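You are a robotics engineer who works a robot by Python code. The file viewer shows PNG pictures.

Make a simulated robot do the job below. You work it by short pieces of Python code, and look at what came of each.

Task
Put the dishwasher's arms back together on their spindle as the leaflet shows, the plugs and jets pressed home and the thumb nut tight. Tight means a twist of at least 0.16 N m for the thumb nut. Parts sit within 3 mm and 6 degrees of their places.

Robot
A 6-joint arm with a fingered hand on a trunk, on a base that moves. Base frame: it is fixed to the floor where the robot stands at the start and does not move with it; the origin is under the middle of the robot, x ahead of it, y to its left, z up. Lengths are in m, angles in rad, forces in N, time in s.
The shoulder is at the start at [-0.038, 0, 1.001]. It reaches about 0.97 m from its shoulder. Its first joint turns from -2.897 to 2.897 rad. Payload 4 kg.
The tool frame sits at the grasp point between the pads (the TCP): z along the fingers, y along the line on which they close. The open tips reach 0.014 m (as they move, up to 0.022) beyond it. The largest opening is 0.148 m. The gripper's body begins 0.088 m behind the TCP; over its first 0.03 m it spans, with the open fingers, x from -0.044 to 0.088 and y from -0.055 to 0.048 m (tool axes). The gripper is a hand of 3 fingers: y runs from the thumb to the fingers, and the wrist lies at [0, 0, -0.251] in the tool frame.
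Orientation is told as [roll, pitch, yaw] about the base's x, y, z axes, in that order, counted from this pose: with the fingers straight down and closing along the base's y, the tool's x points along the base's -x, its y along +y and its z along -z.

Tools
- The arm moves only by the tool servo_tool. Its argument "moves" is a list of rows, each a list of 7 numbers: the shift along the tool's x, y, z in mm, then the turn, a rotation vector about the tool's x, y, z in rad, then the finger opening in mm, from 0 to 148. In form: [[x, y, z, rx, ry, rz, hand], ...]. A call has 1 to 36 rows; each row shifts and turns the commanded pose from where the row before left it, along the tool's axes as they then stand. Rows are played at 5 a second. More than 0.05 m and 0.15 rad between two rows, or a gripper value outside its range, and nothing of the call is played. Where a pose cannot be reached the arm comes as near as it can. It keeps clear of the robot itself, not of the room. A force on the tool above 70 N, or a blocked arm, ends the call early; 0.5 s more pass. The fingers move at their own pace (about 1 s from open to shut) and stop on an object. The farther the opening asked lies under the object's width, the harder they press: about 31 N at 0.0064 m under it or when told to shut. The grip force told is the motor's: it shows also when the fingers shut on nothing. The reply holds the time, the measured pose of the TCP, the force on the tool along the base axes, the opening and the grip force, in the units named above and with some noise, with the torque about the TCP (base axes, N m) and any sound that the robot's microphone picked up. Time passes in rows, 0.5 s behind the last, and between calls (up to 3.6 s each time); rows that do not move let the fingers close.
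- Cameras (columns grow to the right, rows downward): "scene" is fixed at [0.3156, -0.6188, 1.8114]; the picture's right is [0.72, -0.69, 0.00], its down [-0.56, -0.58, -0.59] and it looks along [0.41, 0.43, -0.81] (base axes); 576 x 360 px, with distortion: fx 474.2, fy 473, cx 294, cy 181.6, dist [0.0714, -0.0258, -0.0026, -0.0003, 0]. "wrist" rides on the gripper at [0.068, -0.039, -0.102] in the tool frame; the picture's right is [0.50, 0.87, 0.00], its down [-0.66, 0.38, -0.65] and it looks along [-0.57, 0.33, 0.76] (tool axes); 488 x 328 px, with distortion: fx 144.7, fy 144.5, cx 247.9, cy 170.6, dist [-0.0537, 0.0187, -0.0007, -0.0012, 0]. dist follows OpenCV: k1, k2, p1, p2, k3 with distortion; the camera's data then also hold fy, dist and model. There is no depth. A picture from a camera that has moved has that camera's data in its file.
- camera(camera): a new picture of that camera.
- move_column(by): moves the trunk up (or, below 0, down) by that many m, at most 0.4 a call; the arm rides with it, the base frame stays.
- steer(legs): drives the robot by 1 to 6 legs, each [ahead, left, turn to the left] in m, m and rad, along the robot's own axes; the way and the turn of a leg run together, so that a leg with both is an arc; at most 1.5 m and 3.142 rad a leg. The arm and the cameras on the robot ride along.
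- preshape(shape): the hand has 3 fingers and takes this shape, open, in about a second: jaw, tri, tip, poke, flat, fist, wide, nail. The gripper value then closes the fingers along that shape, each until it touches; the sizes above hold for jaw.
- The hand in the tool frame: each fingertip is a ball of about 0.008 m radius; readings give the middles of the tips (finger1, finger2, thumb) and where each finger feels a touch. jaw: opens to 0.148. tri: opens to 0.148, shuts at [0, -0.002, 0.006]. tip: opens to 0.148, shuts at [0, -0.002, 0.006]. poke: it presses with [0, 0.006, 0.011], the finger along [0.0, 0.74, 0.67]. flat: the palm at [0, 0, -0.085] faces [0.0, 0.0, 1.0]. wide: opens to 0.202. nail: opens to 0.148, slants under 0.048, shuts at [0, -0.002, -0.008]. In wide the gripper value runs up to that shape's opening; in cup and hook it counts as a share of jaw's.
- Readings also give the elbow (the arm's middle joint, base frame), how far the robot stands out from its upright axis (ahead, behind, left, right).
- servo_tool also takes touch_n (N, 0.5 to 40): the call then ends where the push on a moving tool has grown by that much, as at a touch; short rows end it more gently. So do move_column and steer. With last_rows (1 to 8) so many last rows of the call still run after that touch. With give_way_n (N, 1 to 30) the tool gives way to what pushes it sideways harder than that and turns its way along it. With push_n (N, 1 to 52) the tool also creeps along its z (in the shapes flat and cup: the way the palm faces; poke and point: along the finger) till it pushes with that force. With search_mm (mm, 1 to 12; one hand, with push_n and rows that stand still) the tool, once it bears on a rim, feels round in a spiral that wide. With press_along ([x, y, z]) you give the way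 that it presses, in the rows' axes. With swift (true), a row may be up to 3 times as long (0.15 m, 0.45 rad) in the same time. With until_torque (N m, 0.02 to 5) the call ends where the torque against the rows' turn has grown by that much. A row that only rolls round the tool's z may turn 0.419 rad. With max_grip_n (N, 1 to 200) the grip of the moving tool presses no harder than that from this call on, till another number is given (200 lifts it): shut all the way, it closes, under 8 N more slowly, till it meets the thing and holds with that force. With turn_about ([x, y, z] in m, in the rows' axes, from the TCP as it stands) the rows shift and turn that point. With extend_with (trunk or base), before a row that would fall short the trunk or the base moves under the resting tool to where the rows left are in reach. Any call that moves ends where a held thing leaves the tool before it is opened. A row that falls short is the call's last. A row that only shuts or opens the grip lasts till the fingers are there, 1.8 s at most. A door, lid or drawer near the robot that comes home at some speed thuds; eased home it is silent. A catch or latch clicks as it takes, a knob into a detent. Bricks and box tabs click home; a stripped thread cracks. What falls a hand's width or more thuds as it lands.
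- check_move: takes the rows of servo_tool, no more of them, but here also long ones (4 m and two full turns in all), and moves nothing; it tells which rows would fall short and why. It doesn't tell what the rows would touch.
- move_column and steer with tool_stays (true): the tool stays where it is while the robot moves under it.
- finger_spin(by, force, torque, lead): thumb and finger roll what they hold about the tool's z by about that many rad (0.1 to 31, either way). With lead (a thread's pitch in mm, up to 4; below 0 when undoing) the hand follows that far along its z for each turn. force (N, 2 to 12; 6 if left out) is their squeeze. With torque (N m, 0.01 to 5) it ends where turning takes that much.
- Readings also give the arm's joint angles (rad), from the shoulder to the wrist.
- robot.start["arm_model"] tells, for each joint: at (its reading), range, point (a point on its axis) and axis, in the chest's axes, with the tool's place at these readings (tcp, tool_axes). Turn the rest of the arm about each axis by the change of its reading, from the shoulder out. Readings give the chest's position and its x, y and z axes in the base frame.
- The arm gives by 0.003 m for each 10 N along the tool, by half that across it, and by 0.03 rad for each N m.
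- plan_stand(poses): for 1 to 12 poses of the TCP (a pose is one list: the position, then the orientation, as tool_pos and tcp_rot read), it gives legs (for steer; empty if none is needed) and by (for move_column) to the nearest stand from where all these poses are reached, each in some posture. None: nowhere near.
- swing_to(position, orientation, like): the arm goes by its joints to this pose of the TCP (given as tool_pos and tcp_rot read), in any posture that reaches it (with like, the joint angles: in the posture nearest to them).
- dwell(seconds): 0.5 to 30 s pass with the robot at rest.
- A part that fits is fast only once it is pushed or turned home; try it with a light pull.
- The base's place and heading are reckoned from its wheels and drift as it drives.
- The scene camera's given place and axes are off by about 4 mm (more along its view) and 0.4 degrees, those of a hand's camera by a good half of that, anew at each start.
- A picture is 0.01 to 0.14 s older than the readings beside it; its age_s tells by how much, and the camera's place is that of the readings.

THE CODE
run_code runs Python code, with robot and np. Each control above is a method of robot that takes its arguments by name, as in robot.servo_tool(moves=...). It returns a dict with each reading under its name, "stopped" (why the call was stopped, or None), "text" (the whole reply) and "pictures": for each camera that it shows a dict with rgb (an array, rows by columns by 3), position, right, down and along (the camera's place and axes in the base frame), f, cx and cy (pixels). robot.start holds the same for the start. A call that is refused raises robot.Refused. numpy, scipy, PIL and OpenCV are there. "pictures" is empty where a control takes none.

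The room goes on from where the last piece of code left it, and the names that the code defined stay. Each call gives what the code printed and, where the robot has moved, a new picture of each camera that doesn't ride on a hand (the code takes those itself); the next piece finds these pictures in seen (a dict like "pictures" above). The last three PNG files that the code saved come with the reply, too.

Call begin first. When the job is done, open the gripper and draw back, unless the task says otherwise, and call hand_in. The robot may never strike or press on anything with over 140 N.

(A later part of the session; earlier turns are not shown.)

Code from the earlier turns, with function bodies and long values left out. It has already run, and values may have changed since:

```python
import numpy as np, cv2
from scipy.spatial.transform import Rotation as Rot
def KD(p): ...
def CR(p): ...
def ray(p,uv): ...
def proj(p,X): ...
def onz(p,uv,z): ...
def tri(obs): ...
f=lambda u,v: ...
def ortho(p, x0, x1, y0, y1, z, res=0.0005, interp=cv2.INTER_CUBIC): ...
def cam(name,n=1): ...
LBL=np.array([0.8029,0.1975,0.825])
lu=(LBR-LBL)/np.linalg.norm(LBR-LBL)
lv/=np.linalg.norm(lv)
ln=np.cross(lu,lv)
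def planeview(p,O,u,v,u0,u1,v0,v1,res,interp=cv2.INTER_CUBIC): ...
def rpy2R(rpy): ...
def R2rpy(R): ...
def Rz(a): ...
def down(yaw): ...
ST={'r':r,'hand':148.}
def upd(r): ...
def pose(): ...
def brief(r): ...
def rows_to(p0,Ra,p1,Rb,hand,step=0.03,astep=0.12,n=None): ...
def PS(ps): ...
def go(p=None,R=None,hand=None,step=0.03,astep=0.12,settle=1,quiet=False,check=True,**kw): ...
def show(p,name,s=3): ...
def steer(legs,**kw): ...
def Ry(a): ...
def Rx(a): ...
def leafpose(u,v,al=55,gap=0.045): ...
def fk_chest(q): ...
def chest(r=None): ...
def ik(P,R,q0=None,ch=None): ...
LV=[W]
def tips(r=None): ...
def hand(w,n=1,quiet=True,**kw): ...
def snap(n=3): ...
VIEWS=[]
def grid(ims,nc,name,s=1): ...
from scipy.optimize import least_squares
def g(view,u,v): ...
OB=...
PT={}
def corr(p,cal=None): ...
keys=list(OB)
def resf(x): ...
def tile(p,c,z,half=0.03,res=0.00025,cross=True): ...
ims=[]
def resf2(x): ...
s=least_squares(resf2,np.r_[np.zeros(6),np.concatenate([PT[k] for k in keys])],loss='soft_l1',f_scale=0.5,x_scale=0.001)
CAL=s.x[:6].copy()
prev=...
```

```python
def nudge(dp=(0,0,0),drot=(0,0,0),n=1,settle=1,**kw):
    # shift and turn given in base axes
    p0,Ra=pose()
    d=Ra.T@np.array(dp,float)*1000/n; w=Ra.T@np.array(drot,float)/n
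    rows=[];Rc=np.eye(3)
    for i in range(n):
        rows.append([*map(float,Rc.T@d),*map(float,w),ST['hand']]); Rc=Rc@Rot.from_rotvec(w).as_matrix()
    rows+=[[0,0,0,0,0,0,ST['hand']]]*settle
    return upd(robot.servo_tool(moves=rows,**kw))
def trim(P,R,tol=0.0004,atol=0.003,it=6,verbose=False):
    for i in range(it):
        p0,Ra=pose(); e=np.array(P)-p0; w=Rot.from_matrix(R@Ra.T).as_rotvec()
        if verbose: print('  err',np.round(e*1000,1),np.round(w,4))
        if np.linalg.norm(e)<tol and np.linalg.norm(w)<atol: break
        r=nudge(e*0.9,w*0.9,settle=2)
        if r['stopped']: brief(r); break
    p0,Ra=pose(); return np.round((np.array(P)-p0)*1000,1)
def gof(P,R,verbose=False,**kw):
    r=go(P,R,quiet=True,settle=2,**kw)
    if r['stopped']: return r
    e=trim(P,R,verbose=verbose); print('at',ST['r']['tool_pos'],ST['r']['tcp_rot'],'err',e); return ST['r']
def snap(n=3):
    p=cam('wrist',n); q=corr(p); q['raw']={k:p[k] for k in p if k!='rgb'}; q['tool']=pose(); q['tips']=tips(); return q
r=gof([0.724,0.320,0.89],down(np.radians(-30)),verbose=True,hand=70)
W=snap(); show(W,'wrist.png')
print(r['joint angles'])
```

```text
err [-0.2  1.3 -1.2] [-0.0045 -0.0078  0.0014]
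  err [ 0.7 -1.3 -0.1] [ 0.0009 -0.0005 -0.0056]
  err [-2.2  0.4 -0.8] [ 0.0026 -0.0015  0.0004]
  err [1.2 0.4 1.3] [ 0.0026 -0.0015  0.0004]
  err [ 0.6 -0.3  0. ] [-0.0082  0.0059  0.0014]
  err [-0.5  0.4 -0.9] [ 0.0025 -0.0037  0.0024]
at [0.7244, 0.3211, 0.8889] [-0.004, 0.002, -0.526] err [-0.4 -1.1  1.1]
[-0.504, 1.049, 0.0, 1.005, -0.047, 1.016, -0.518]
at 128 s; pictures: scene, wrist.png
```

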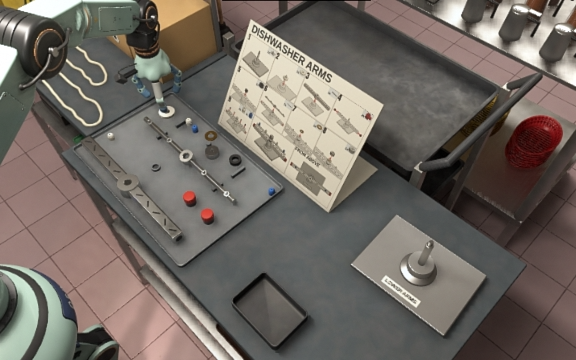

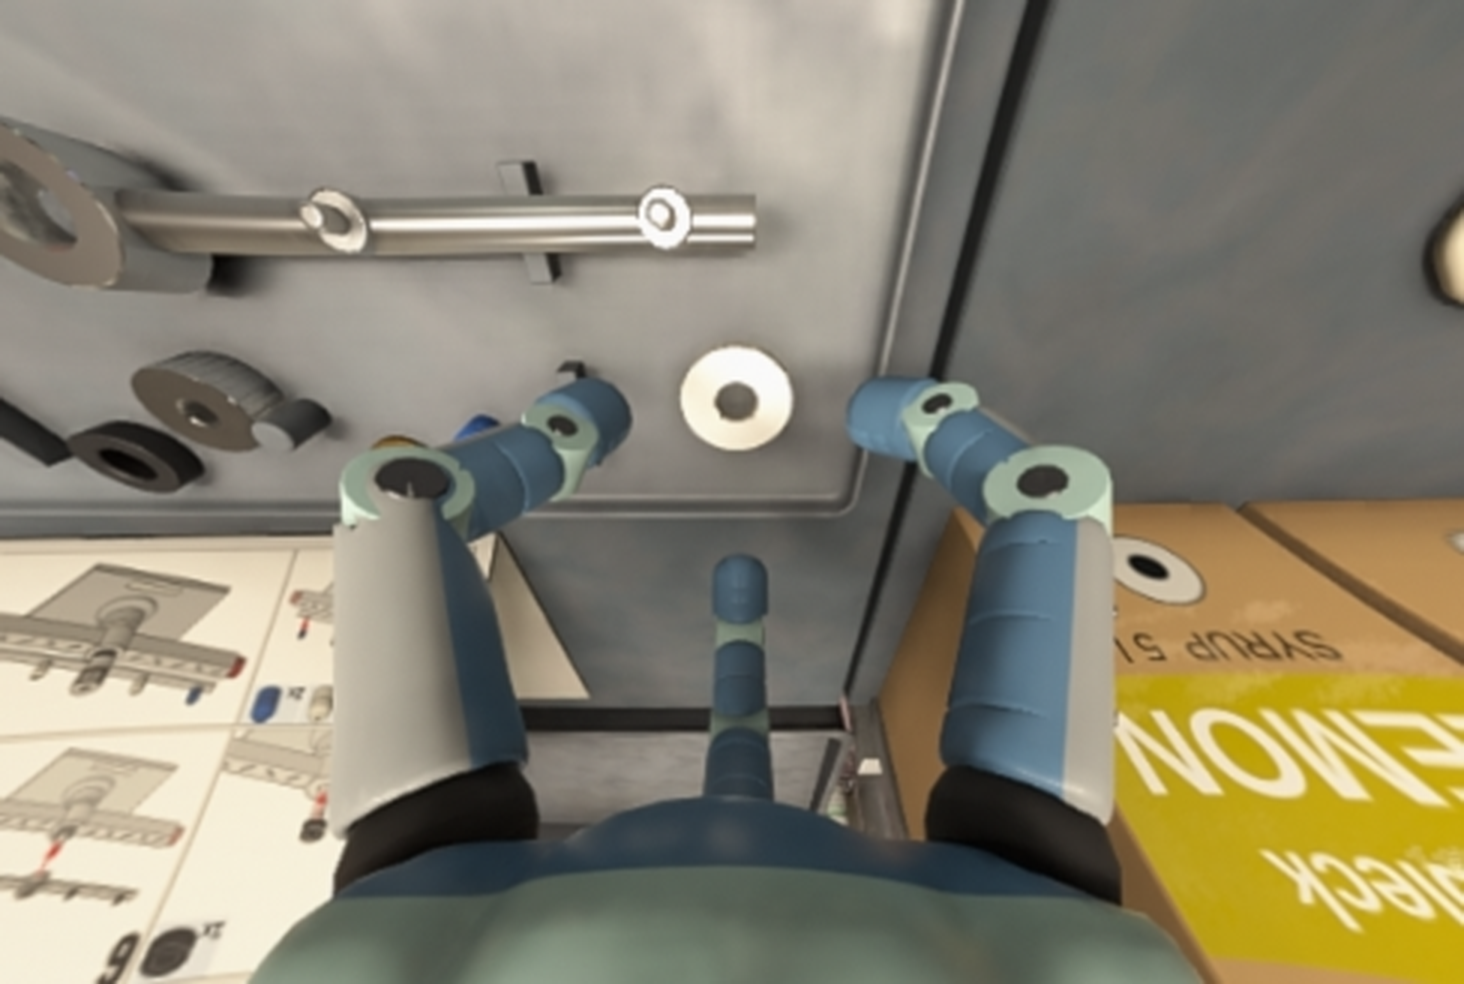

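```python
p00,_=pose()
for d in [(0.0003,0,0)]*7+[(-0.0003,0,0)]*7+[(0,0.0003,0)]*7+[(0,-0.0003,0)]*7+[(0,0,0)]*2:
    r=nudge(d,settle=1); print(np.array(d)*1000,np.round((np.array(r['tool_pos'])-p00)*1000,1),r['tcp_rot'],r['joint angles'],r['chest position'],r['clock'])
```

```text
[0.3 0.  0. ] [ 0.  -0.1  0. ] [-0.004, 0.002, -0.526] [-0.504, 1.049, 0.0, 1.007, -0.047, 1.016, -0.518] [0.1109, -0.0001, 1.1654] 128.0
[0.3 0.  0. ] [ 0.  -0.1  0. ] [-0.004, 0.002, -0.526] [-0.504, 1.049, 0.0, 1.007, -0.047, 1.016, -0.518] [0.1108, -0.0002, 1.1654] 128.5
[0.3 0.  0. ] [ 0.9 -1.4  0.2] [-0.004, 0.002, -0.526] [-0.503, 1.045, 0.0, 1.014, -0.047, 1.012, -0.52] [0.1108, -0.0002, 1.1654] 129.1
[0.3 0.  0. ] [ 0.8 -1.  -0.4] [-0.004, 0.002, -0.526] [-0.503, 1.049, 0.0, 1.009, -0.047, 1.014, -0.52] [0.1108, -0.0001, 1.1654] 129.7
[0.3 0.  0. ] [ 2.1 -0.7 -0.4] [-0.004, 0.002, -0.526] [-0.503, 1.052, 0.0, 1.0, -0.047, 1.019, -0.52] [0.1109, -0.0002, 1.1654] 130.6
[0.3 0.  0. ] [ 1.8 -0.2 -0.3] [-0.004, 0.002, -0.526] [-0.503, 1.051, 0.0, 1.002, -0.047, 1.019, -0.52] [0.1109, -0.0002, 1.1654] 131.1
[0.3 0.  0. ] [0.1 0.1 0.3] [-0.004, 0.002, -0.526] [-0.504, 1.054, 0.0, 0.995, -0.047, 1.023, -0.52] [0.1109, -0.0001, 1.1654] 131.6
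[-0.3  0.   0. ] [ 0.4  0.2 -0.6] [-0.004, 0.002, -0.526] [-0.503, 1.051, 0.0, 1.004, -0.047, 1.016, -0.52] [0.1108, -0.0002, 1.1654] 132.4
[-0.3  0.   0. ] [ 0.4  0.2 -0.6] [-0.004, 0.002, -0.526] [-0.503, 1.051, 0.0, 1.004, -0.047, 1.016, -0.52] [0.1108, -0.0002, 1.1654] 132.9
[-0.3  0.   0. ] [-0.5  0.2  0.5] [-0.004, 0.002, -0.526] [-0.504, 1.051, 0.0, 1.007, -0.047, 1.016, -0.518] [0.1108, -0.0001, 1.1654] 133.4
[-0.3  0.   0. ] [-0.5  0.1  0.5] [-0.004, 0.002, -0.526] [-0.504, 1.051, 0.0, 1.007, -0.047, 1.016, -0.518] [0.1108, -0.0001, 1.1654] 133.9
[-0.3  0.   0. ] [-0.5  0.1  0.5] [-0.004, 0.002, -0.526] [-0.504, 1.051, 0.0, 1.007, -0.047, 1.016, -0.518] [0.1108, -0.0002, 1.1654] 134.4
[-0.3  0.   0. ] [-1.  -1.4 -1. ] [-0.004, 0.002, -0.526] [-0.504, 1.047, 0.0, 1.014, -0.047, 1.011, -0.518] [0.1108, -0.0002, 1.1654] 134.9
[-0.3  0.   0. ] [-1.6  0.6 -0.3] [-0.004, 0.002, -0.526] [-0.506, 1.045, 0.0, 1.016, -0.049, 1.011, -0.517] [0.1108, -0.0001, 1.1654] 135.4
[0.  0.3 0. ] [-1.5  0.5 -0.2] [-0.004, 0.002, -0.526] [-0.506, 1.045, 0.0, 1.016, -0.049, 1.011, -0.517] [0.1108, -0.0001, 1.1654] 135.9
[0.  0.3 0. ] [-1.5  0.5 -0.2] [-0.004, 0.002, -0.526] [-0.506, 1.045, 0.0, 1.016, -0.049, 1.011, -0.517] [0.1108, -0.0001, 1.1654] 136.4
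[0.  0.3 0. ] [-1.4  0.   1.5] [-0.004, 0.002, -0.526] [-0.508, 1.044, 0.0, 1.018, -0.049, 1.011, -0.515] [0.1108, -0.0001, 1.1654] 137.1
[0.  0.3 0. ] [-1.4  0.   1.6] [-0.004, 0.002, -0.526] [-0.508, 1.044, 0.0, 1.018, -0.049, 1.011, -0.515] [0.1108, -0.0001, 1.1654] 137.6
[0.  0.3 0. ] [-1.2  3.   1.1] [-0.004, 0.002, -0.526] [-0.51, 1.045, 0.0, 1.012, -0.049, 1.014, -0.513] [0.1109, -0.0001, 1.1654] 138.1
[0.  0.3 0. ] [-1.2  2.9  1.2] [-0.004, 0.002, -0.526] [-0.51, 1.045, 0.0, 1.012, -0.049, 1.014, -0.513] [0.1108, -0.0001, 1.1654] 138.6
[0.  0.3 0. ] [-1.2  2.9  1.2] [-0.004, 0.002, -0.526] [-0.51, 1.045, 0.0, 1.012, -0.049, 1.014, -0.513] [0.1108, -0.0001, 1.1654] 139.1
[ 0.  -0.3  0. ] [-1.   2.8  1.9] [-0.004, 0.002, -0.526] [-0.51, 1.049, 0.0, 1.005, -0.049, 1.018, -0.513] [0.1109, -0.0001, 1.1654] 139.6
[ 0.  -0.3  0. ] [-1.3  2.4  0. ] [-0.004, 0.002, -0.526] [-0.508, 1.052, 0.0, 1.004, -0.047, 1.018, -0.515] [0.1109, -0.0001, 1.1654] 140.1
[ 0.  -0.3  0. ] [-0.6  1.8  2.3] [-0.004, 0.002, -0.526] [-0.508, 1.047, 0.0, 1.011, -0.049, 1.014, -0.515] [0.1108, -0.0002, 1.1654] 140.6
[ 0.  -0.3  0. ] [-1.8  0.3  1. ] [-0.004, 0.002, -0.526] [-0.506, 1.047, 0.0, 1.009, -0.047, 1.016, -0.517] [0.1109, -0.0002, 1.1654] 141.1
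[ 0.  -0.3  0. ] [-1.8  0.4  0.9] [-0.004, 0.002, -0.526] [-0.506, 1.047, 0.0, 1.009, -0.047, 1.016, -0.517] [0.1109, -0.0002, 1.1654] 141.6
[ 0.  -0.3  0. ] [-0.7  0.2 -0.5] [-0.004, 0.002, -0.526] [-0.506, 1.049, 0.0, 1.009, -0.047, 1.014, -0.517] [0.1109, -0.0001, 1.1654] 142.1
[ 0.  -0.3  0. ] [-2.1  1.  -0.1] [-0.004, 0.002, -0.526] [-0.506, 1.045, 0.0, 1.016, -0.049, 1.011, -0.517] [0.1108, -0.0002, 1.1654] 142.6
[0 0 0] [-2.  1.  0.] [-0.004, 0.002, -0.526] [-0.506, 1.045, 0.0, 1.014, -0.049, 1.011, -0.517] [0.1108, -0.0002, 1.1654] 143.1
[0 0 0] [-2.   1.  -0.1] [-0.004, 0.002, -0.526] [-0.506, 1.045, 0.0, 1.014, -0.047, 1.011, -0.517] [0.1108, -0.0002, 1.1654] 143.6
at 144 s; pictures: scene
```

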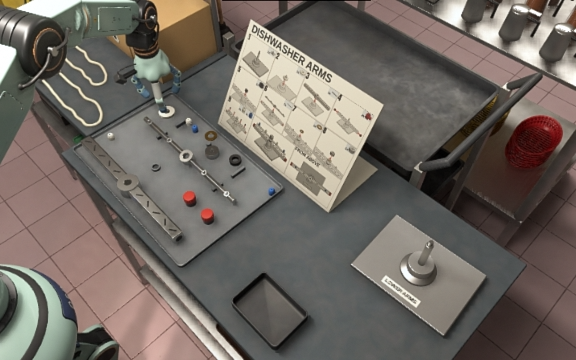

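```python
def resync(var=1.0):
    ST['cmd']=pose(); ST['var']=var; ST['rvar']=var
resync()
def learn():
    P,R=ST['cmd']; p,Rm=pose()
    K=ST['var']/(ST['var']+1); ST['var']=max((1-K)*ST['var'],0.05)
    P=P+K*(p-P)
    R2=Rot.from_rotvec(K*Rot.from_matrix(Rm@R.T).as_rotvec()).as_matrix()@R
    ST['cmd']=(P,R2)
def play(rows,free=True,**kw):
    P,R=ST['cmd']
    r=upd(robot.servo_tool(moves=[list(map(float,x)) for x in rows],**kw))
    ST['hand']=float(rows[-1][6])
    if r['stopped'] or any(k in kw for k in ('push_n','give_way_n','turn_about')):
        resync()
    else:
        for x in rows:
            P=P+R@np.array(x[:3])/1000; R=R@Rot.from_rotvec(x[3:6]).as_matrix()
        ST['cmd']=(P,R)
        if free and np.abs(np.array(rows)[:,:6]).sum()>0.5: learn()
    return r
def go(p=None,R=None,hand=None,step=0.03,astep=0.12,settle=1,quiet=False,check=True,free=True,**kw):
    p0,Ra=ST['cmd']
    p=p0 if p is None else np.array(p,float); R=Ra if R is None else R
    h=ST['hand'] if hand is None else float(hand)
    rows=rows_to(p0,Ra,p,R,h,step,astep)
    if check:
        c=robot.check_move(moves=rows_to(p0,Ra,p,R,h,n=min(len(rows),36)))
        if not c['text'].startswith('every row is in reach'):
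            raise RuntimeError('NOT REACHABLE: '+c['text'])
    rows+= [[0,0,0,0,0,0,h]]*settle
    for i in range(0,len(rows),36):
        r=play(rows[i:i+36],free=free,**kw)
        if r['stopped']: break
    if not quiet or r['stopped']: brief(r)
    return r
def rel(d,**kw): return go(ST['cmd'][0]+np.array(d,float),**kw)
def hand(w,n=1,quiet=True,**kw):
    r=play([[0,0,0,0,0,0,float(w)]]*n,**kw)
    if not quiet or r['stopped']: brief(r)
    return r
def brief(r):
    ks=['clock','tool_pos','tcp_rot','wrist_force','mean force','wrist_torque','width','gripper_force']
    print(' '.join(f"{k}={r[k]}" for k in ks if k in r),'| stopped:',r['stopped'])
    known=('clock','tool_pos','tcp_rot','wrist_force','mean force','wrist_torque','width','gripper_force','shape','fingertips:','joint angles','elbow','trunk travel','robot x','stands out','chest','joints allow')
    for l in r['text'].split('\n'):
        if not l.startswith(known): print('   >',l)
def steer(legs,**kw):
    t=ST['r']['clock']; r=upd(robot.steer(legs=[list(map(float,l)) for l in legs],**kw)); resync()
    print('dt',round(r['clock']-t,2),'base',r['robot x, y, heading'],r['stands out'],r['trunk travel left (down, up)']); brief(r); return r
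rel([0,0,0.1],quiet=True)
go([0.6,0.0,1.05],down(np.radians(-60)))
steer([[-0.2,0,0]]); steer([[0.1,0,0]]); steer([[0.1,0,0]])
```

```text
clock=147.7 tool_pos=[0.5992, -0.0031, 1.0477] tcp_rot=[0.006, 0.001, -1.043] wrist_force=[-0.4, 0.0, -0.2] wrist_torque=[0.02, 0.02, -0.02] width=0.0702 gripper_force=0.1 | stopped: None
dt 2.1 base [-0.0568, -0.0004, 0.006] [0.521, 0.26, 0.35, 0.26] [-0.309, 0.008]
clock=149.8 tool_pos=[0.3937, 0.0005, 1.05] tcp_rot=[0.003, -0.001, -1.037] wrist_force=[-0.2, 0.4, -0.3] wrist_torque=[-0.05, 0.0, -0.02] width=0.0702 gripper_force=0.1 | stopped: None
dt 1.5 base [0.041, -0.0001, 0.009] [0.522, 0.26, 0.35, 0.26] [-0.309, 0.008]
clock=151.3 tool_pos=[0.4959, 0.0021, 1.0496] tcp_rot=[0.003, 0.0, -1.033] wrist_force=[-0.5, 1.2, 0.1] wrist_torque=[0.01, 0.01, -0.01] width=0.0702 gripper_force=0.0 | stopped: None
dt 1.8 base [0.1422, 0.0008, 0.006] [0.521, 0.26, 0.35, 0.26] [-0.309, 0.008]
clock=153.1 tool_pos=[0.5923, 0.0019, 1.0501] tcp_rot=[0.005, 0.0, -1.034] wrist_force=[0.1, -0.7, -0.4] wrist_torque=[0.03, -0.01, 0.01] width=0.0702 gripper_force=0.0 | stopped: None
at 153 s; pictures: scene
```

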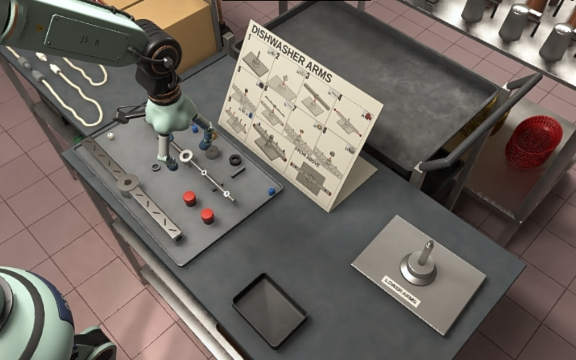

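```python
def base(): return np.array(ST['r']['robot x, y, heading'],float)
def drive(x,y,h=0.,**kw):
    b=base(); d=Rz(-b[2])[:2,:2]@(np.array([x,y])-b[:2])
    # an arc's chord is turned by half the turn
    a=h-b[2]; d=Rz(-a/2)[:2,:2]@d
    return steer([[d[0],d[1],a]],**kw)
drive(0.14,-0.47)
drive(0.165,-0.47)
p0,Ra=ST['cmd']
for z in (0.9,0.97,1.0,1.03,1.06):
    c=robot.check_move(moves=rows_to(p0,Ra,np.array([0.845,-0.472,z]),down(-np.pi/2),70,n=6)); print(z,c['text'].split('\n')[0],ik([0.845,-0.472,z],down(-np.pi/2))[0])
```

```text
dt 4.8 base [0.1387, -0.4768, -0.007] [0.521, 0.26, 0.349, 0.26] [-0.309, 0.008]
clock=157.9 tool_pos=[0.588, -0.4779, 1.0497] tcp_rot=[0.006, 0.001, -1.043] wrist_force=[1.0, -0.3, 0.2] wrist_torque=[0.0, -0.01, 0.0] width=0.0702 gripper_force=0.0 | stopped: None
dt 1.5 base [0.1607, -0.4665, -0.001] [0.521, 0.26, 0.349, 0.26] [-0.309, 0.008]
clock=159.4 tool_pos=[0.6124, -0.4672, 1.0504] tcp_rot=[0.005, -0.001, -1.037] wrist_force=[0.3, 0.1, -0.9] wrist_torque=[-0.03, -0.03, -0.01] width=0.0702 gripper_force=0.0 | stopped: None
0.9 every row is in reach [ 0.0101  1.1201  0.      0.8049  0.0007  1.1345 -0.007 ]
0.97 every row is in reach [ 0.0102  1.0297  0.      0.7827  0.0007  1.2471 -0.007 ]
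1.0 every row is in reach [ 0.0102  1.002   0.      0.7511  0.0007  1.3064 -0.007 ]
1.03 every row is in reach [ 0.0103  0.9825  0.      0.7033  0.0007  1.3737 -0.0069]
1.06 every row is in reach [ 0.0103  0.9737  0.      0.6344  0.0007  1.4514 -0.0069]
at 159 s; pictures: scene
```

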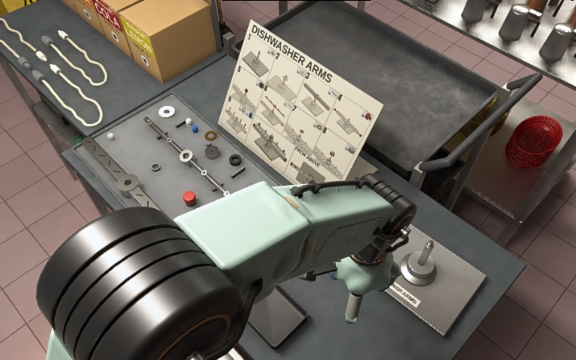

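```python
SV=[]
for P,yw in [([0.80,-0.472,1.0],-30),([0.84,-0.44,1.0],-120),([0.84,-0.472,1.0],-210),([0.84,-0.472,1.0],-120),([0.84,-0.5,1.0],60)]:
    if yw==60: go(P,down(np.radians(-30)),quiet=True)
    go(P,down(np.radians(yw)),hand=148,settle=3,quiet=True); SV.append(snap())
grid([v['rgb'][:220] for v in SV],2,'a.png',2)
```

```text
at 179 s; pictures: scene, a.png
```

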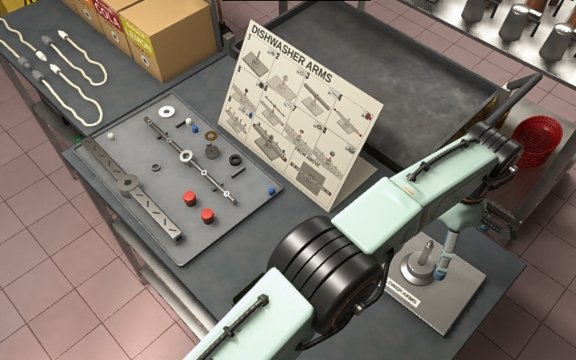

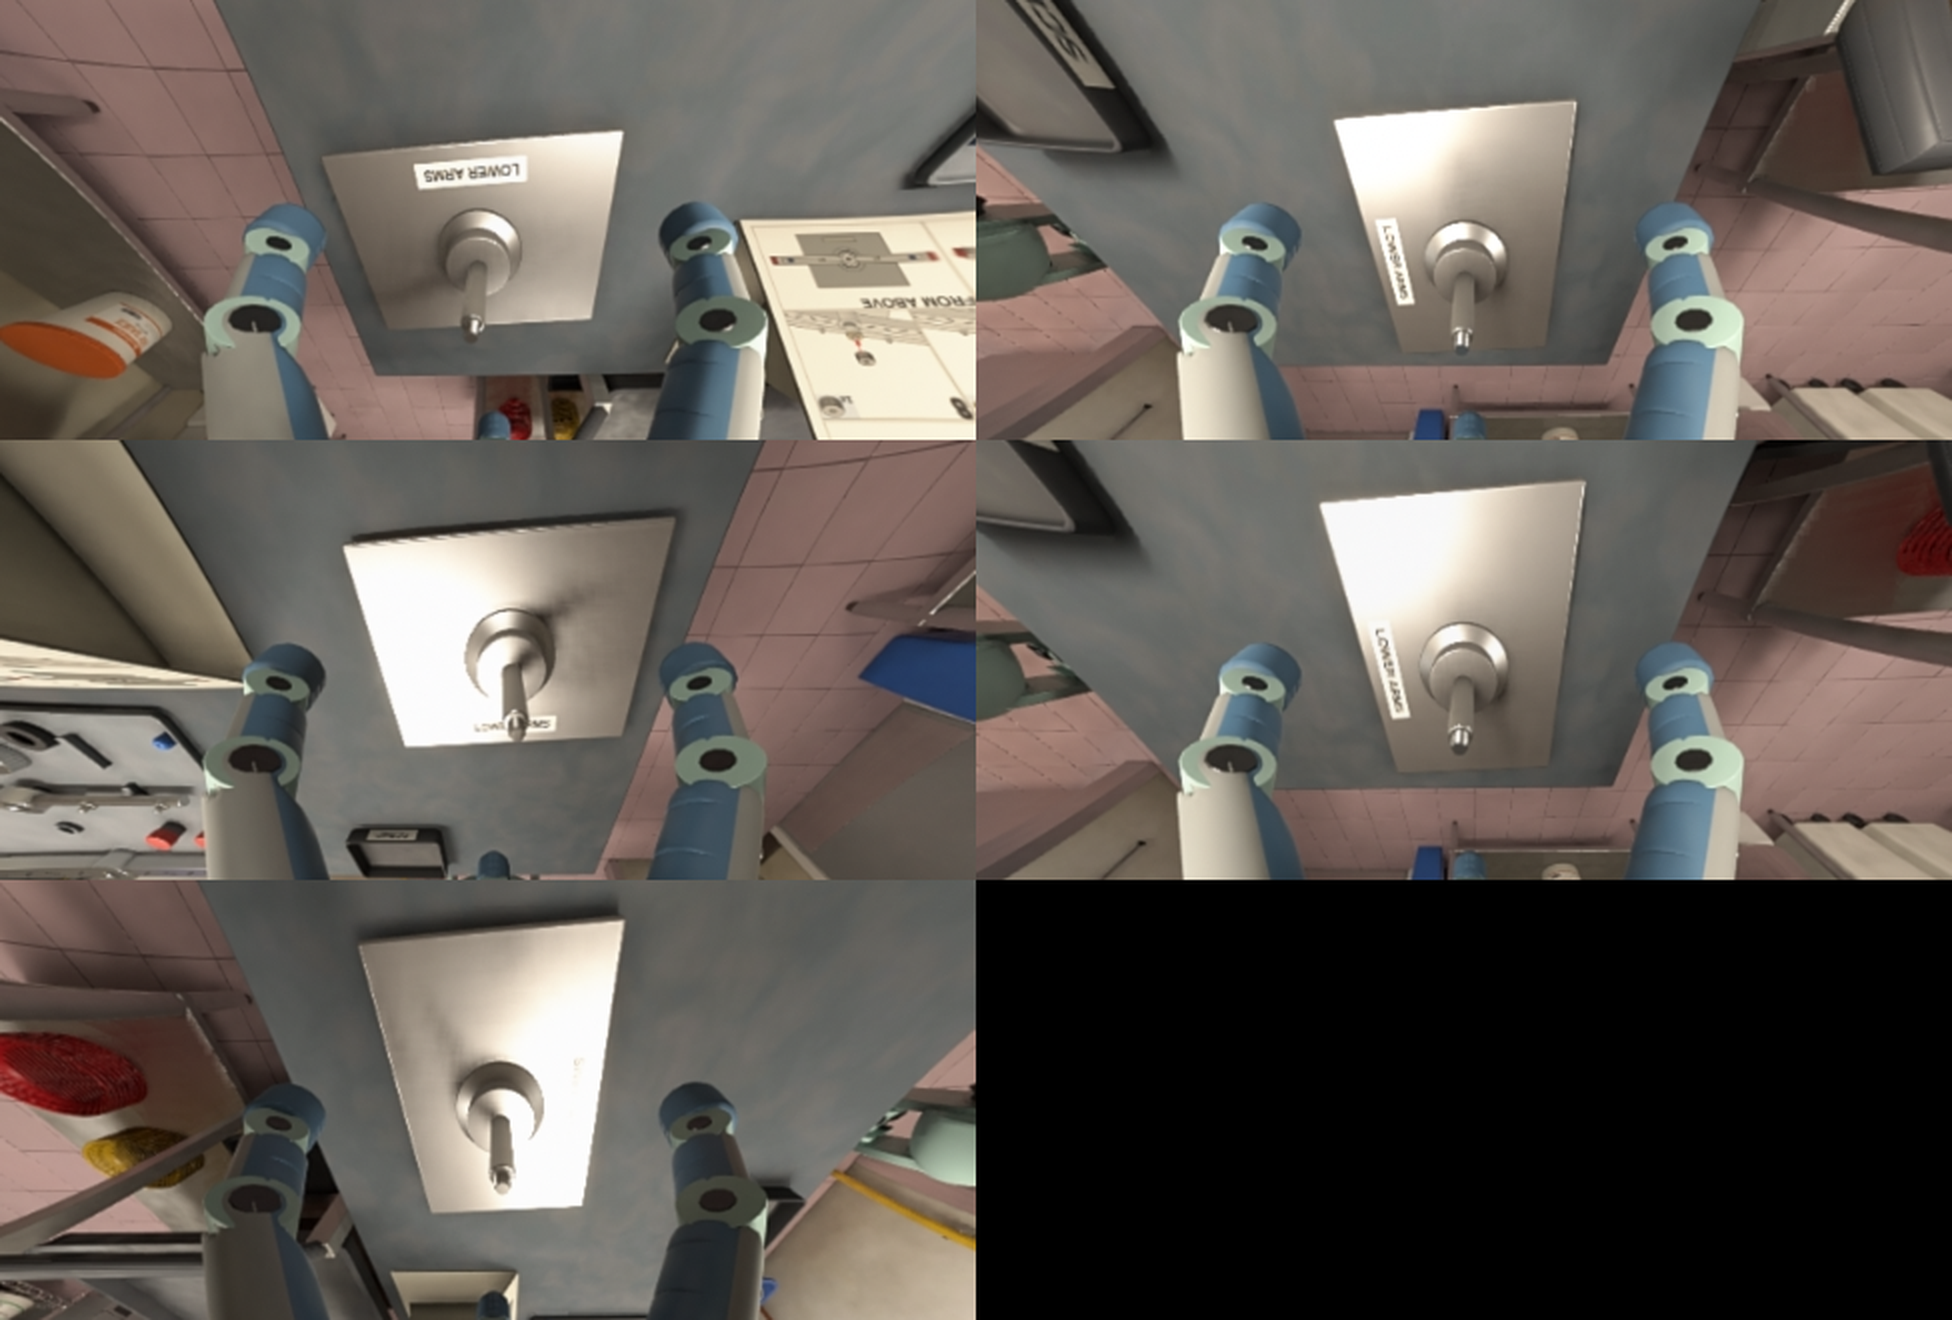

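```python
def gs(V,view,u,v,h=440): return (V[view],((u-976*(view%2)+.5)/2-.5,(v-h*(view//2)+.5)/2-.5))
SP={}
for n,o in {'tip':[(0,472,337),(1,1462,349),(2,516,735),(3,1459,748),(4,503,1187)],
 'FL':[(0,622,131),(1,1335,121),(2,405,746),(3,1321,504),(4,582,1205)],
 'FR':[(0,323,157),(1,1401,353),(2,621,736),(3,1397,771),(4,624,919)],
 'BL':[(0,590,318),(1,1576,101),(2,344,546),(3,1584,482),(4,432,1212)],
 'BR':[(0,388,329),(1,1544,347),(2,675,517),(3,1549,765),(4,360,944)]}.items():
    SP[n],res=tri([gs(SV,*a) for a in o]); print(n,SP[n],np.abs(res).max())
print(np.mean([SP[k] for k in ['FL','FR','BL','BR']],0), np.degrees(np.arctan2(*(SP['FR']+SP['BR']-SP['FL']-SP['BL'])[[1,0]])), np.degrees(np.arctan2(*(SP['BL']+SP['BR']-SP['FL']-SP['FR'])[[1,0]])))
T=SP['tip']
go([T[0]+0.0,T[1],1.0],down(np.radians(-30)),quiet=True)
SV2=[]
for dx,z in [(0,0.95),(-0.02,0.93)]:
    go([T[0]+dx,T[1],z],settle=3,quiet=True); SV2.append(snap(4))
ims=[]
for v in SV2:
    d=T-v['position']; d[2]=0; d/=np.linalg.norm(d); u=np.cross(d,[0,0,1])
    im=planeview(v,np.array([T[0],T[1],0]),u,np.array([0,0,1.]),-0.05,0.05,0.82,0.98,0.00015).copy()
    for z in np.arange(0.82,0.98,0.01):
        j=int((0.98-z)/0.00015); cv2.line(im,(0,j),(30,j),(0,255,0),1); cv2.putText(im,'%.2f'%z,(32,j+4),0,0.45,(0,255,0))
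    ims.append(im)
grid(ims,2,'a.png')
```

```text
tip [ 0.8355 -0.4845  0.9658] 1.9
FL [ 0.7413 -0.3741  0.8394] 2.2
FR [ 0.7557 -0.6057  0.8397] 1.2
BL [ 0.9153 -0.363   0.8384] 2.2
BR [ 0.9307 -0.5957  0.8389] 0.8
[ 0.8357 -0.4846  0.8391] -86.32772564413185 3.4508122326427824
at 184 s; pictures: scene, a.png
```

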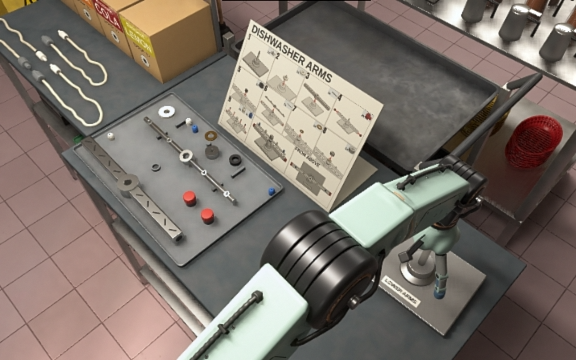

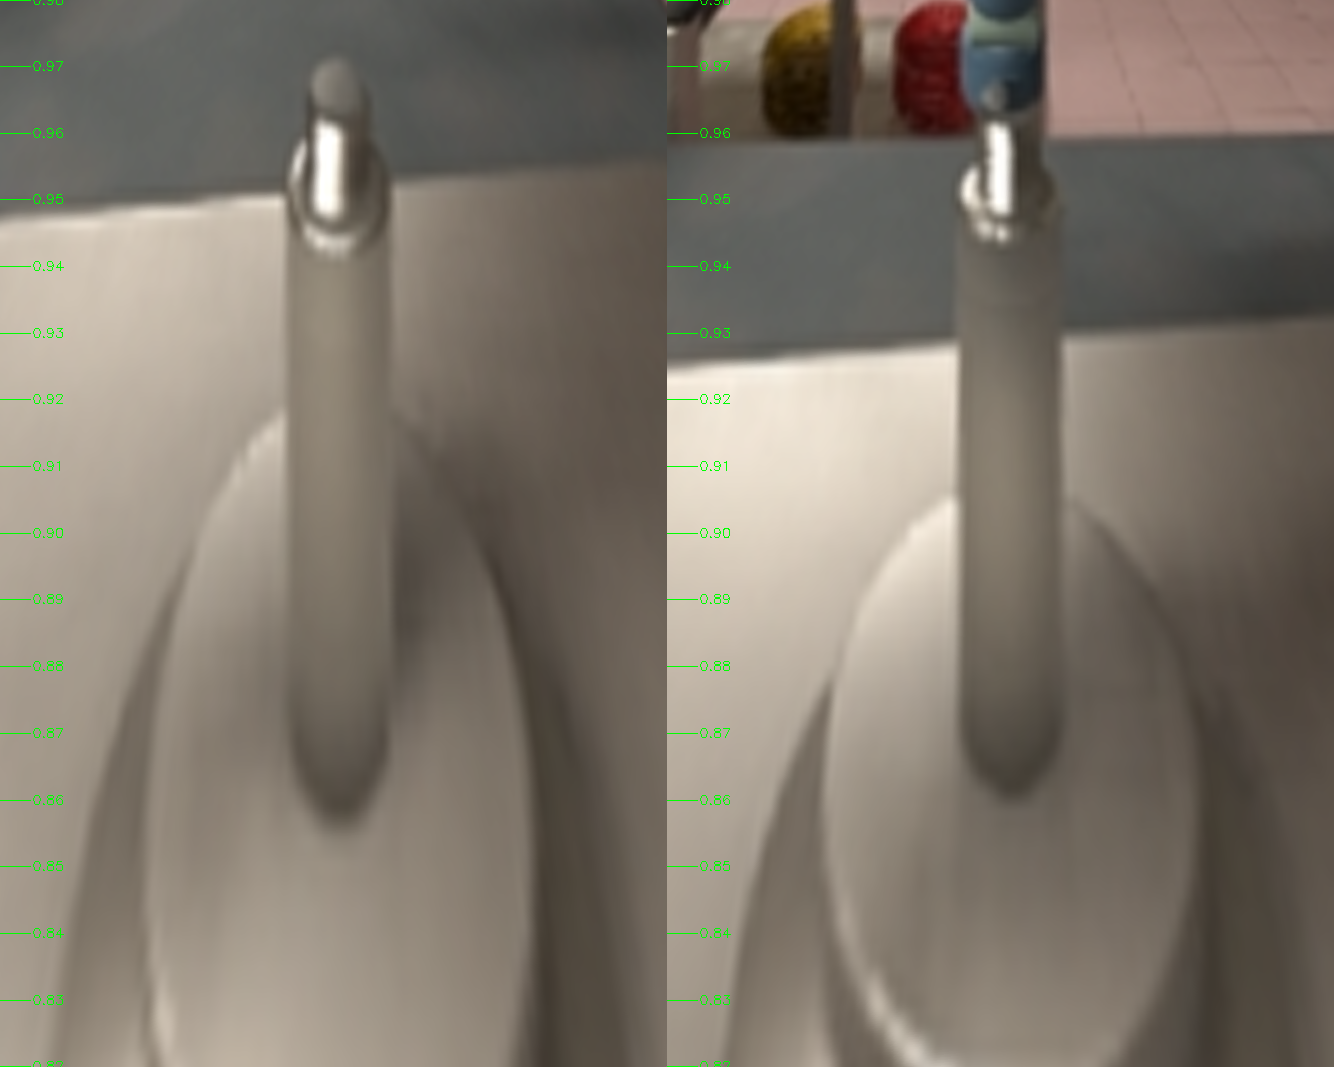

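```python
ALL=LV+VIEWS
# mask of the hand in each view (rough): use blue/green hue and lower region
def handmask(v,closed):
    m=np.ones((328,488),np.uint8)*255
    if closed:
        polys=[[(330,900),(430,450),(640,400),(705,420),(700,480),(560,560),(560,900)],[(770,410),(880,395),(1030,460),(1130,900),(900,900),(905,540),(775,480)],[(695,505),(785,505),(785,900),(695,900)]]
    else:
        polys=[[(305,900),(300,470),(360,300),(500,290),(480,550),(560,900)],[(975,290),(1110,290),(1170,470),(1140,900),(910,900),(990,500)],[(695,600),(785,600),(785,900),(695,900)]]
    for P in polys: cv2.fillPoly(m,[(np.array(P)/3).astype(np.int32)],0)
    m[258:]=0
    return m
RES=0.0006
def rect(v,O,u,w,closed):
    q=dict(v); q['rgb']=cv2.cvtColor(v['rgb'],cv2.COLOR_RGB2GRAY).astype(np.float32)
    a=planeview(q,O,u,w,0,0.44,0,0.3,RES)
    q['rgb']=handmask(v,closed); m=planeview(q,O,u,w,0,0.44,0,0.3,RES,cv2.INTER_NEAREST)
    # keep only rays within the lens model's valid cone
    us=np.arange(0,0.44,RES); vs=np.arange(0.3,0,-RES); V,U=np.meshgrid(vs,us,indexing='ij'); X=O+U[...,None]*u+V[...,None]*w
    a=a-cv2.GaussianBlur(a,(0,0),8); a=cv2.GaussianBlur(a,(0,0),1.2)
    return a,m>0
O=LBL.copy(); u_,w_=lu.copy(),lv.copy()
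def match(cal,O,u_,w_,srch):
    RC=[rect(corr(v,cal),O,u_,w_,i<4) for i,v in enumerate(ALL)]
    obs=[];H=22
    for j in range(H+srch,RC[0][0].shape[0]-H-srch,30):
        for i in range(H+srch,RC[0][0].shape[1]-H-srch,30):
            refs=[k for k in (2,3,1,0) if RC[k][1][j-H:j+H,i-H:i+H].all()]
            if not refs: continue
            k0=refs[0]; T=RC[k0][0][j-H:j+H,i-H:i+H]
            gx,gy=np.gradient(T); ev=np.linalg.eigvalsh([[np.mean(gx*gx),np.mean(gx*gy)],[np.mean(gx*gy),np.mean(gy*gy)]])
            if ev[0]<2.0: continue
            X=lambda jj,ii:O+ii*RES*u_+(0.3-jj*RES)*w_
            tr=[(k0,proj(corr(ALL[k0],cal),X(j,i)))]
            for k in range(len(ALL)):
                if k==k0: continue
                S=RC[k][0][j-H-srch:j+H+srch,i-H-srch:i+H+srch]
                if S.std()<1: continue
                c=cv2.matchTemplate(S,T,cv2.TM_CCOEFF_NORMED); b,a=np.unravel_index(c.argmax(),c.shape)
                if c.max()<0.8 or not(0<a<2*srch and 0<b<2*srch): continue
                if not RC[k][1][j+b-srch-H:j+b-srch+H,i+a-srch-H:i+a-srch+H].all(): continue
                da=0.5*(c[b,a-1]-c[b,a+1])/(c[b,a-1]-2*c[b,a]+c[b,a+1]); db=0.5*(c[b-1,a]-c[b+1,a])/(c[b-1,a]-2*c[b,a]+c[b+1,a])
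                tr.append((k,proj(corr(ALL[k],cal),X(j+b+db-srch,i+a+da-srch))))
            if len(tr)>2: obs.append((X(j,i),tr))
    return obs
obs=match(CAL,O,u_,w_,14)
print(len(obs),np.bincount([k for X,tr in obs for k,uv in tr]))
```

```text
150 [ 34  85 114  93  11  60  39  56   0   0   0   0  19  50  14  19  23]
at 184 s; pictures: none, as the robot has not moved
```

```python
def solve(obs,sig_p=0.0008,sig_r=0.002):
    nv=len(ALL); N=len(obs)
    byv={k:([],[]) for k in range(nv)}
    for n,(X,tr) in enumerate(obs):
        for k,uv in tr: byv[k][0].append(n); byv[k][1].append(uv)
    byv={k:(np.array(a,int),np.array(b)) for k,(a,b) in byv.items() if len(a)}
    X0=np.array([X for X,tr in obs])
    def fun(x):
        cal=x[:6]; dv=x[6:6+6*nv].reshape(nv,6); pl=x[6+6*nv:9+6*nv]; ab=x[9+6*nv:].reshape(N,2)
        uu=(X0-O)@u_; ww=(X0-O)@w_
        X=X0+ab[:,:1]*u_+ab[:,1:]*w_+(pl[0]+pl[1]*uu+pl[2]*ww)[:,None]*ln
        out=[]
        for k,(ii,uv) in byv.items(): out.append(((proj(corr(ALL[k],cal+dv[k]),X[ii])-uv)/0.25).ravel())
        out+= [cal[:3]/0.0025,cal[3:]/0.005,(dv[:,:3]/sig_p).ravel(),(dv[:,3:]/sig_r).ravel()]
        return np.concatenate(out)
    s=least_squares(fun,np.r_[CAL,np.zeros(6*nv+3+2*N)],loss='soft_l1',x_scale=0.001,max_nfev=25)
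    nres=sum(2*len(a) for a,b in byv.values())
    cov=np.linalg.inv(s.jac.T@s.jac)
    print('cal',s.x[:6],'+-',np.sqrt(np.diag(cov))[:6],'rms px',0.25*np.std(s.fun[:nres]),'med',0.25*np.median(np.abs(s.fun[:nres])))
    print('plane',s.x[6+6*nv:9+6*nv])
    return s
s1=solve(obs,1e-5,1e-5)
s2=solve(obs)
print(np.round(s2.x[6:6+6*len(ALL)].reshape(-1,6)*1000,1))
```

```text
cal [ 0.001  -0.0013 -0.0001 -0.0087  0.0006  0.001 ] +- [0.0002 0.0002 0.0001 0.0003 0.0003 0.0002] rms px 0.4110301857022914 med 0.15470962131760757
plane [ 0.0025  0.0006 -0.0034]
cal [ 0.0014 -0.0012 -0.0004 -0.0077  0.0004  0.0002] +- [0.0004 0.0011 0.001  0.0011 0.0017 0.0015] rms px 0.08542949356640235 med 0.036928319060621106
plane [0.0003 0.0033 0.0024]
[[-0.1  1.3 -0.  -0.1  1.8 -0.3]
 [-0.9  0.6  1.5 -1.   0.5  0.4]
 [-1.1 -0.2  0.9  0.5 -0.1  0.4]
 [ 0.1  0.   1.4 -0.4 -0.7  1.6]
 [-0.1 -0.2 -0.4  1.  -0.4 -0.6]
 [ 1.7 -0.3 -0.7 -0.9 -1.   2.5]
 [-0.1 -0.8  0.3  0.3  0.9 -1.5]
 [-0.2  0.   0.   0.3 -0.7  0.4]
 [-0.   0.   0.   0.  -0.   0. ]
 [-0.  -0.  -0.   0.  -0.   0. ]
 [ 0.   0.  -0.   0.  -0.   0. ]
 [-0.  -0.  -0.   0.   0.  -0. ]
 [-0.1  0.6 -0.3 -1.  -0.5  0.7]
 [-0.8 -0.  -0.4 -0.1 -1.  -0.1]
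 [ 0.6 -0.9 -1.1  0.8  0.3 -0.2]
 [ 1.3  0.6 -0.3 -0.4 -0.1 -0.9]
 [ 0.7  0.1 -0.2 -0.2  1.6 -1.5]]
at 184 s; pictures: none, as the robot has not moved
```

```python
CAL=s2.x[:6].copy()
go([0.80,-0.4845,0.99],quiet=True,settle=3)
ref=snap(); refraw=ref['raw']
def patch(v):
    q=dict(ref); q['rgb']=cv2.cvtColor(v['rgb'],cv2.COLOR_RGB2GRAY).astype(np.float32)
    return ortho(q,0.745,0.795,-0.55,-0.43,0.834,0.0002)
A=patch(ref); p00=pose()[0]; c=np.zeros(3)
def fkpose(r=None):
    r=r or ST['r']; cc,C=chest(r); p,Rr,_,_=fk_chest(r['joint angles']); return cc+C@p,C@Rr
f0=fkpose()[0]
for d in [(0.0003,0,0)]*6+[(-0.0003,0,0)]*6+[(0,0.0003,0)]*6+[(0,-0.0003,0)]*6:
    r=nudge(d,settle=2); c+=d; v=snap(2)
    wm=np.eye(2,3,dtype=np.float32); _,wm=cv2.findTransformECC(A,patch(v),wm,cv2.MOTION_TRANSLATION,(3,50,1e-6),None,5)
    print('cmd',np.round(c[:2]*1000,1),'img',np.round(wm[::-1,2]*0.2,2),'read',np.round((pose()[0]-p00)*1000,1),'cam',np.round((v['raw']['position']-refraw['position'])*1000,1),'fk',np.round((fkpose()[0]-f0)*1000,1),np.round((v['raw']['along']-refraw['along'])*1000,1))
```

```text
cmd [0.3 0. ] img [-0.09 -0.01] read [ 0.   0.  -0.1] cam [ 0.  -0.  -0.1] fk [0. 0. 0.] [-0.1  0.1 -0.1]
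cmd [0.6 0. ] img [-0.08 -0.03] read [0. 0. 0.] cam [ 0.  -0.  -0.1] fk [0. 0. 0.] [-0.1 -0.  -0.1]
cmd [0.9 0. ] img [-0.28  0.05] read [ 0.7 -0.6 -1. ] cam [ 0.2  0.3 -1.4] fk [-0.1 -0.  -1.3] [-0.3  0.3 -0.3]
cmd [1.2 0. ] img [-0.21  0.03] read [ 0.8 -0.6 -0.9] cam [ 0.2  0.3 -1.3] fk [-0.1 -0.  -1.3] [-0.2  0.3 -0.2]
cmd [1.5 0. ] img [0.38 0.89] read [-0.1  0.1 -1.8] cam [ 1.   1.4 -1.2] fk [ 0.5  1.2 -0.9] [-0.9 -1.2 -0.7]
cmd [1.8 0. ] img [0.47 0.85] read [ 0.   0.  -1.7] cam [ 1.1  1.4 -1.1] fk [ 0.6  1.3 -1. ] [-0.7 -1.1 -0.6]
cmd [1.5 0. ] img [0.44 0.85] read [ 0.   0.  -1.7] cam [ 1.   1.4 -1.2] fk [ 0.6  1.3 -1. ] [-0.8 -1.2 -0.7]
cmd [1.2 0. ] img [0.44 0.85] read [ 0.   0.  -1.7] cam [ 1.   1.4 -1.2] fk [ 0.6  1.3 -1. ] [-0.8 -1.1 -0.7]
cmd [0.9 0. ] img [-0.38  0.75] read [ 0.4  0.2 -1.8] cam [ 1.1 -0.2 -2.4] fk [-0.5  1.3 -0.7] [-1.6 -1.1 -1.4]
cmd [0.6 0. ] img [-0.38  0.82] read [ 0.4  0.2 -1.8] cam [ 1.1 -0.2 -2.4] fk [-0.5  1.3 -0.7] [-1.7 -1.1 -1.5]
cmd [0.3 0. ] img [-0.38  0.8 ] read [ 0.4  0.2 -1.8] cam [ 1.1 -0.2 -2.4] fk [-0.5  1.3 -0.7] [-1.7 -1.1 -1.5]
cmd [0. 0.] img [-1.14  0.03] read [-0.5 -1.1 -2.9] cam [-1.1  0.2 -1.8] fk [-1.  0. -1.] [-1.4  0.2 -1.3]
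cmd [0.  0.3] img [-1.15  0.06] read [-0.5 -1.1 -2.9] cam [-1.1  0.2 -1.8] fk [-0.2  0.  -0.3] [-1.4  0.2 -1.3]
cmd [0.  0.6] img [-1.17  1.51] read [-0.5  0.8  0. ] cam [ 0.6  2.2 -2.1] fk [-0.9  1.3 -1. ] [-0.6  0.8 -0.6]
cmd [0.  0.9] img [-1.99  2.39] read [-2.1  0.8 -0.7] cam [-1.3  1.9 -0.5] fk [-1.8  2.7 -0.6] [-1.8  0.1 -1.6]
cmd [0.  1.2] img [-1.84  2.27] read [-2.   0.7 -0.6] cam [-1.1  1.8 -0.5] fk [-1.5  2.7 -1. ] [-1.9  0.2 -1.7]
cmd [0.  1.5] img [-1.89  2.27] read [-2.   0.7 -0.7] cam [-1.1  1.8 -0.5] fk [-1.5  2.7 -1. ] [-1.9  0.2 -1.7]
cmd [0.  1.8] img [-1.86  2.26] read [-2.   0.7 -0.6] cam [-1.1  1.8 -0.5] fk [-1.5  2.7 -1. ] [-1.9  0.1 -1.7]
cmd [0.  1.5] img [-1.88  2.28] read [-2.   0.7 -0.7] cam [-1.1  1.8 -0.5] fk [-1.5  2.7 -1. ] [-1.9  0.1 -1.7]
cmd [0.  1.2] img [-2.43  1.81] read [-2.5  0.3 -1.2] cam [-1.3  2.9 -2.1] fk [-1.8  2.7 -1.3] [-1.  -0.1 -0.9]
cmd [0.  0.9] img [-1.44  1.18] read [-1.4 -0.2 -0.2] cam [-0.8  1.3 -1.2] fk [-1.3  1.4 -0.4] [-0.8 -1.2 -0.7]
cmd [0.  0.6] img [-1.75  1.32] read [-1.6  0.  -1.6] cam [-0.6  0.6 -1.7] fk [-1.9  1.4 -2.3] [-1.5  0.8 -1.3]
cmd [0.  0.3] img [-2.32  0.29] read [-2.7 -0.6 -2.1] cam [-1.9  0.5 -0.1] fk [-2.   0.1 -0. ] [-1.3 -0.5 -1.2]
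cmd [0. 0.] img [-3.13 -0.26] read [-3.6 -1.7 -2. ] cam [-1.1  0.5 -2.4] fk [-2.9  0.1 -1.7] [-1.7 -1.1 -1.5]
at 202 s; pictures: scene
```

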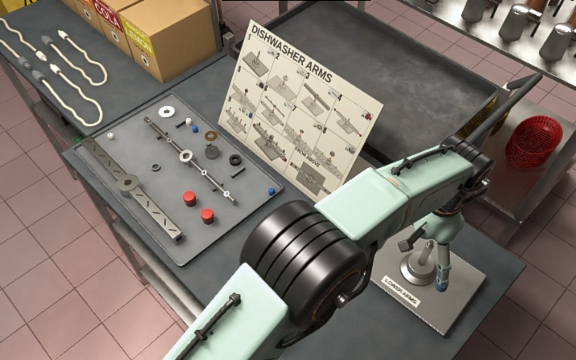

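```python
LOG=[]
def upd(r):
    if 'tool_pos' in r:
        ST['r']=r; LOG.append({k:r[k] for k in r if k not in('pictures',)})
    return r
def rdpose(r=None):
    r=r or ST['r']; return np.array(r['tool_pos'],float),rpy2R(r['tcp_rot'])
def orth(M):
    U,S,Vt=np.linalg.svd(M); return U@Vt
def pose():
    P,R=fkpose(); return P,orth(R)
th=np.radians(40.85)
MR=np.array([[0.5,np.sqrt(3)/2,0],[-np.cos(th)*np.sqrt(3)/2,np.cos(th)*0.5,-np.sin(th)],[-np.sin(th)*np.sqrt(3)/2,np.sin(th)*0.5,np.cos(th)]]).T
MP=np.array([0.0679,-0.0392,-0.1019])
def snap(n=3):
    p=cam('wrist',n); raw={k:p[k] for k in p if k!='rgb'}
    P,R=pose(); p['position']=P+R@MP; p['right'],p['down'],p['along']=(R@MR).T
    q=corr(p); q['raw']=raw; q['nom']={k:p[k] for k in p if k!='rgb'}; q['tool']=(P,R); q['tips']=tips(); q['r']=LOG[-1] if LOG else None
    return q
def learn():
    P,R=ST['cmd']; p,Rm=pose(); K=0.6
    ST['cmd']=(P+K*(p-P),Rot.from_rotvec(K*Rot.from_matrix(Rm@R.T).as_rotvec()).as_matrix()@R)
def fkcheck():
    v=snap(1); P,R=pose(); p,Rr=rdpose()
    print('read-fk mm',np.round((p-P)*1000,1),'rot',np.round(Rot.from_matrix(Rr@R.T).as_rotvec()*1000,1),'| cam-fk',np.round((v['raw']['position']-v['nom']['position'])*1000,1),np.round(Rot.from_matrix(CR(v['raw'])@CR(v['nom']).T).as_rotvec()*1000,1))
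resync(); fkcheck()
go([0.78,-0.48,1.03],quiet=True); fkcheck()
go([0.70,-0.47,1.03],quiet=True); fkcheck()
go([0.62,-0.47,1.03],quiet=True); fkcheck()
drive(0.15,0.15); fkcheck()
go([0.724,0.32,0.93],down(np.radians(-30)),hand=70,quiet=True); fkcheck()
go([0.724,0.32,0.88],quiet=True,settle=2); fkcheck()
W=snap(); show(W,'wrist.png'); grid([tile(W,PT['washer'],0.833,0.04,0.0001)],1,'t.png')
```

```text
read-fk mm [-0.8 -0.8  1.4] rot [ 0.9 -1.8 -1.7] | cam-fk [0.7 1.5 1.1] [ 0.1  1.1 -2.2]
read-fk mm [0.2 0.5 1. ] rot [-0.5 -2.8  0.4] | cam-fk [0.4 0.6 1.4] [-1.4 -1.4  0.4]
read-fk mm [0.5 0.1 0.7] rot [-0.1 -0.8  0.3] | cam-fk [-1.5  0.1  1.6] [1.1 0.5 1.8]
read-fk mm [-0.4  1.4  1.6] rot [ 0.4 -0.8 -0.9] | cam-fk [-0.5  1.   1.9] [ 0.6 -1.1  1.5]
dt 5.7 base [0.1537, 0.1608, -0.006] [0.546, 0.26, 0.35, 0.26] [-0.309, 0.008]
clock=211.1 tool_pos=[0.6101, 0.1523, 1.0324] tcp_rot=[0.0, -0.004, -0.538] wrist_force=[-0.4, 0.3, 0.2] wrist_torque=[0.03, 0.0, -0.01] width=0.1469 gripper_force=0.0 | stopped: None
read-fk mm [0.7 0.5 0.7] rot [ 0.9 -1.3 -1.9] | cam-fk [-0.1  1.2  0.5] [ 0.8 -1.  -1.9]
read-fk mm [0.1 0.7 0.4] rot [ 0.3  1.9 -1.8] | cam-fk [-1.1  2.3  1. ] [ 1.   1.8 -1.5]
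read-fk mm [-0.4 -0.3  0.8] rot [ 0.1  1.9 -2.9] | cam-fk [-0.3  0.2  1.3] [-1.8  0.6 -0.4]
at 214 s; pictures: scene, wrist.png, t.png
```

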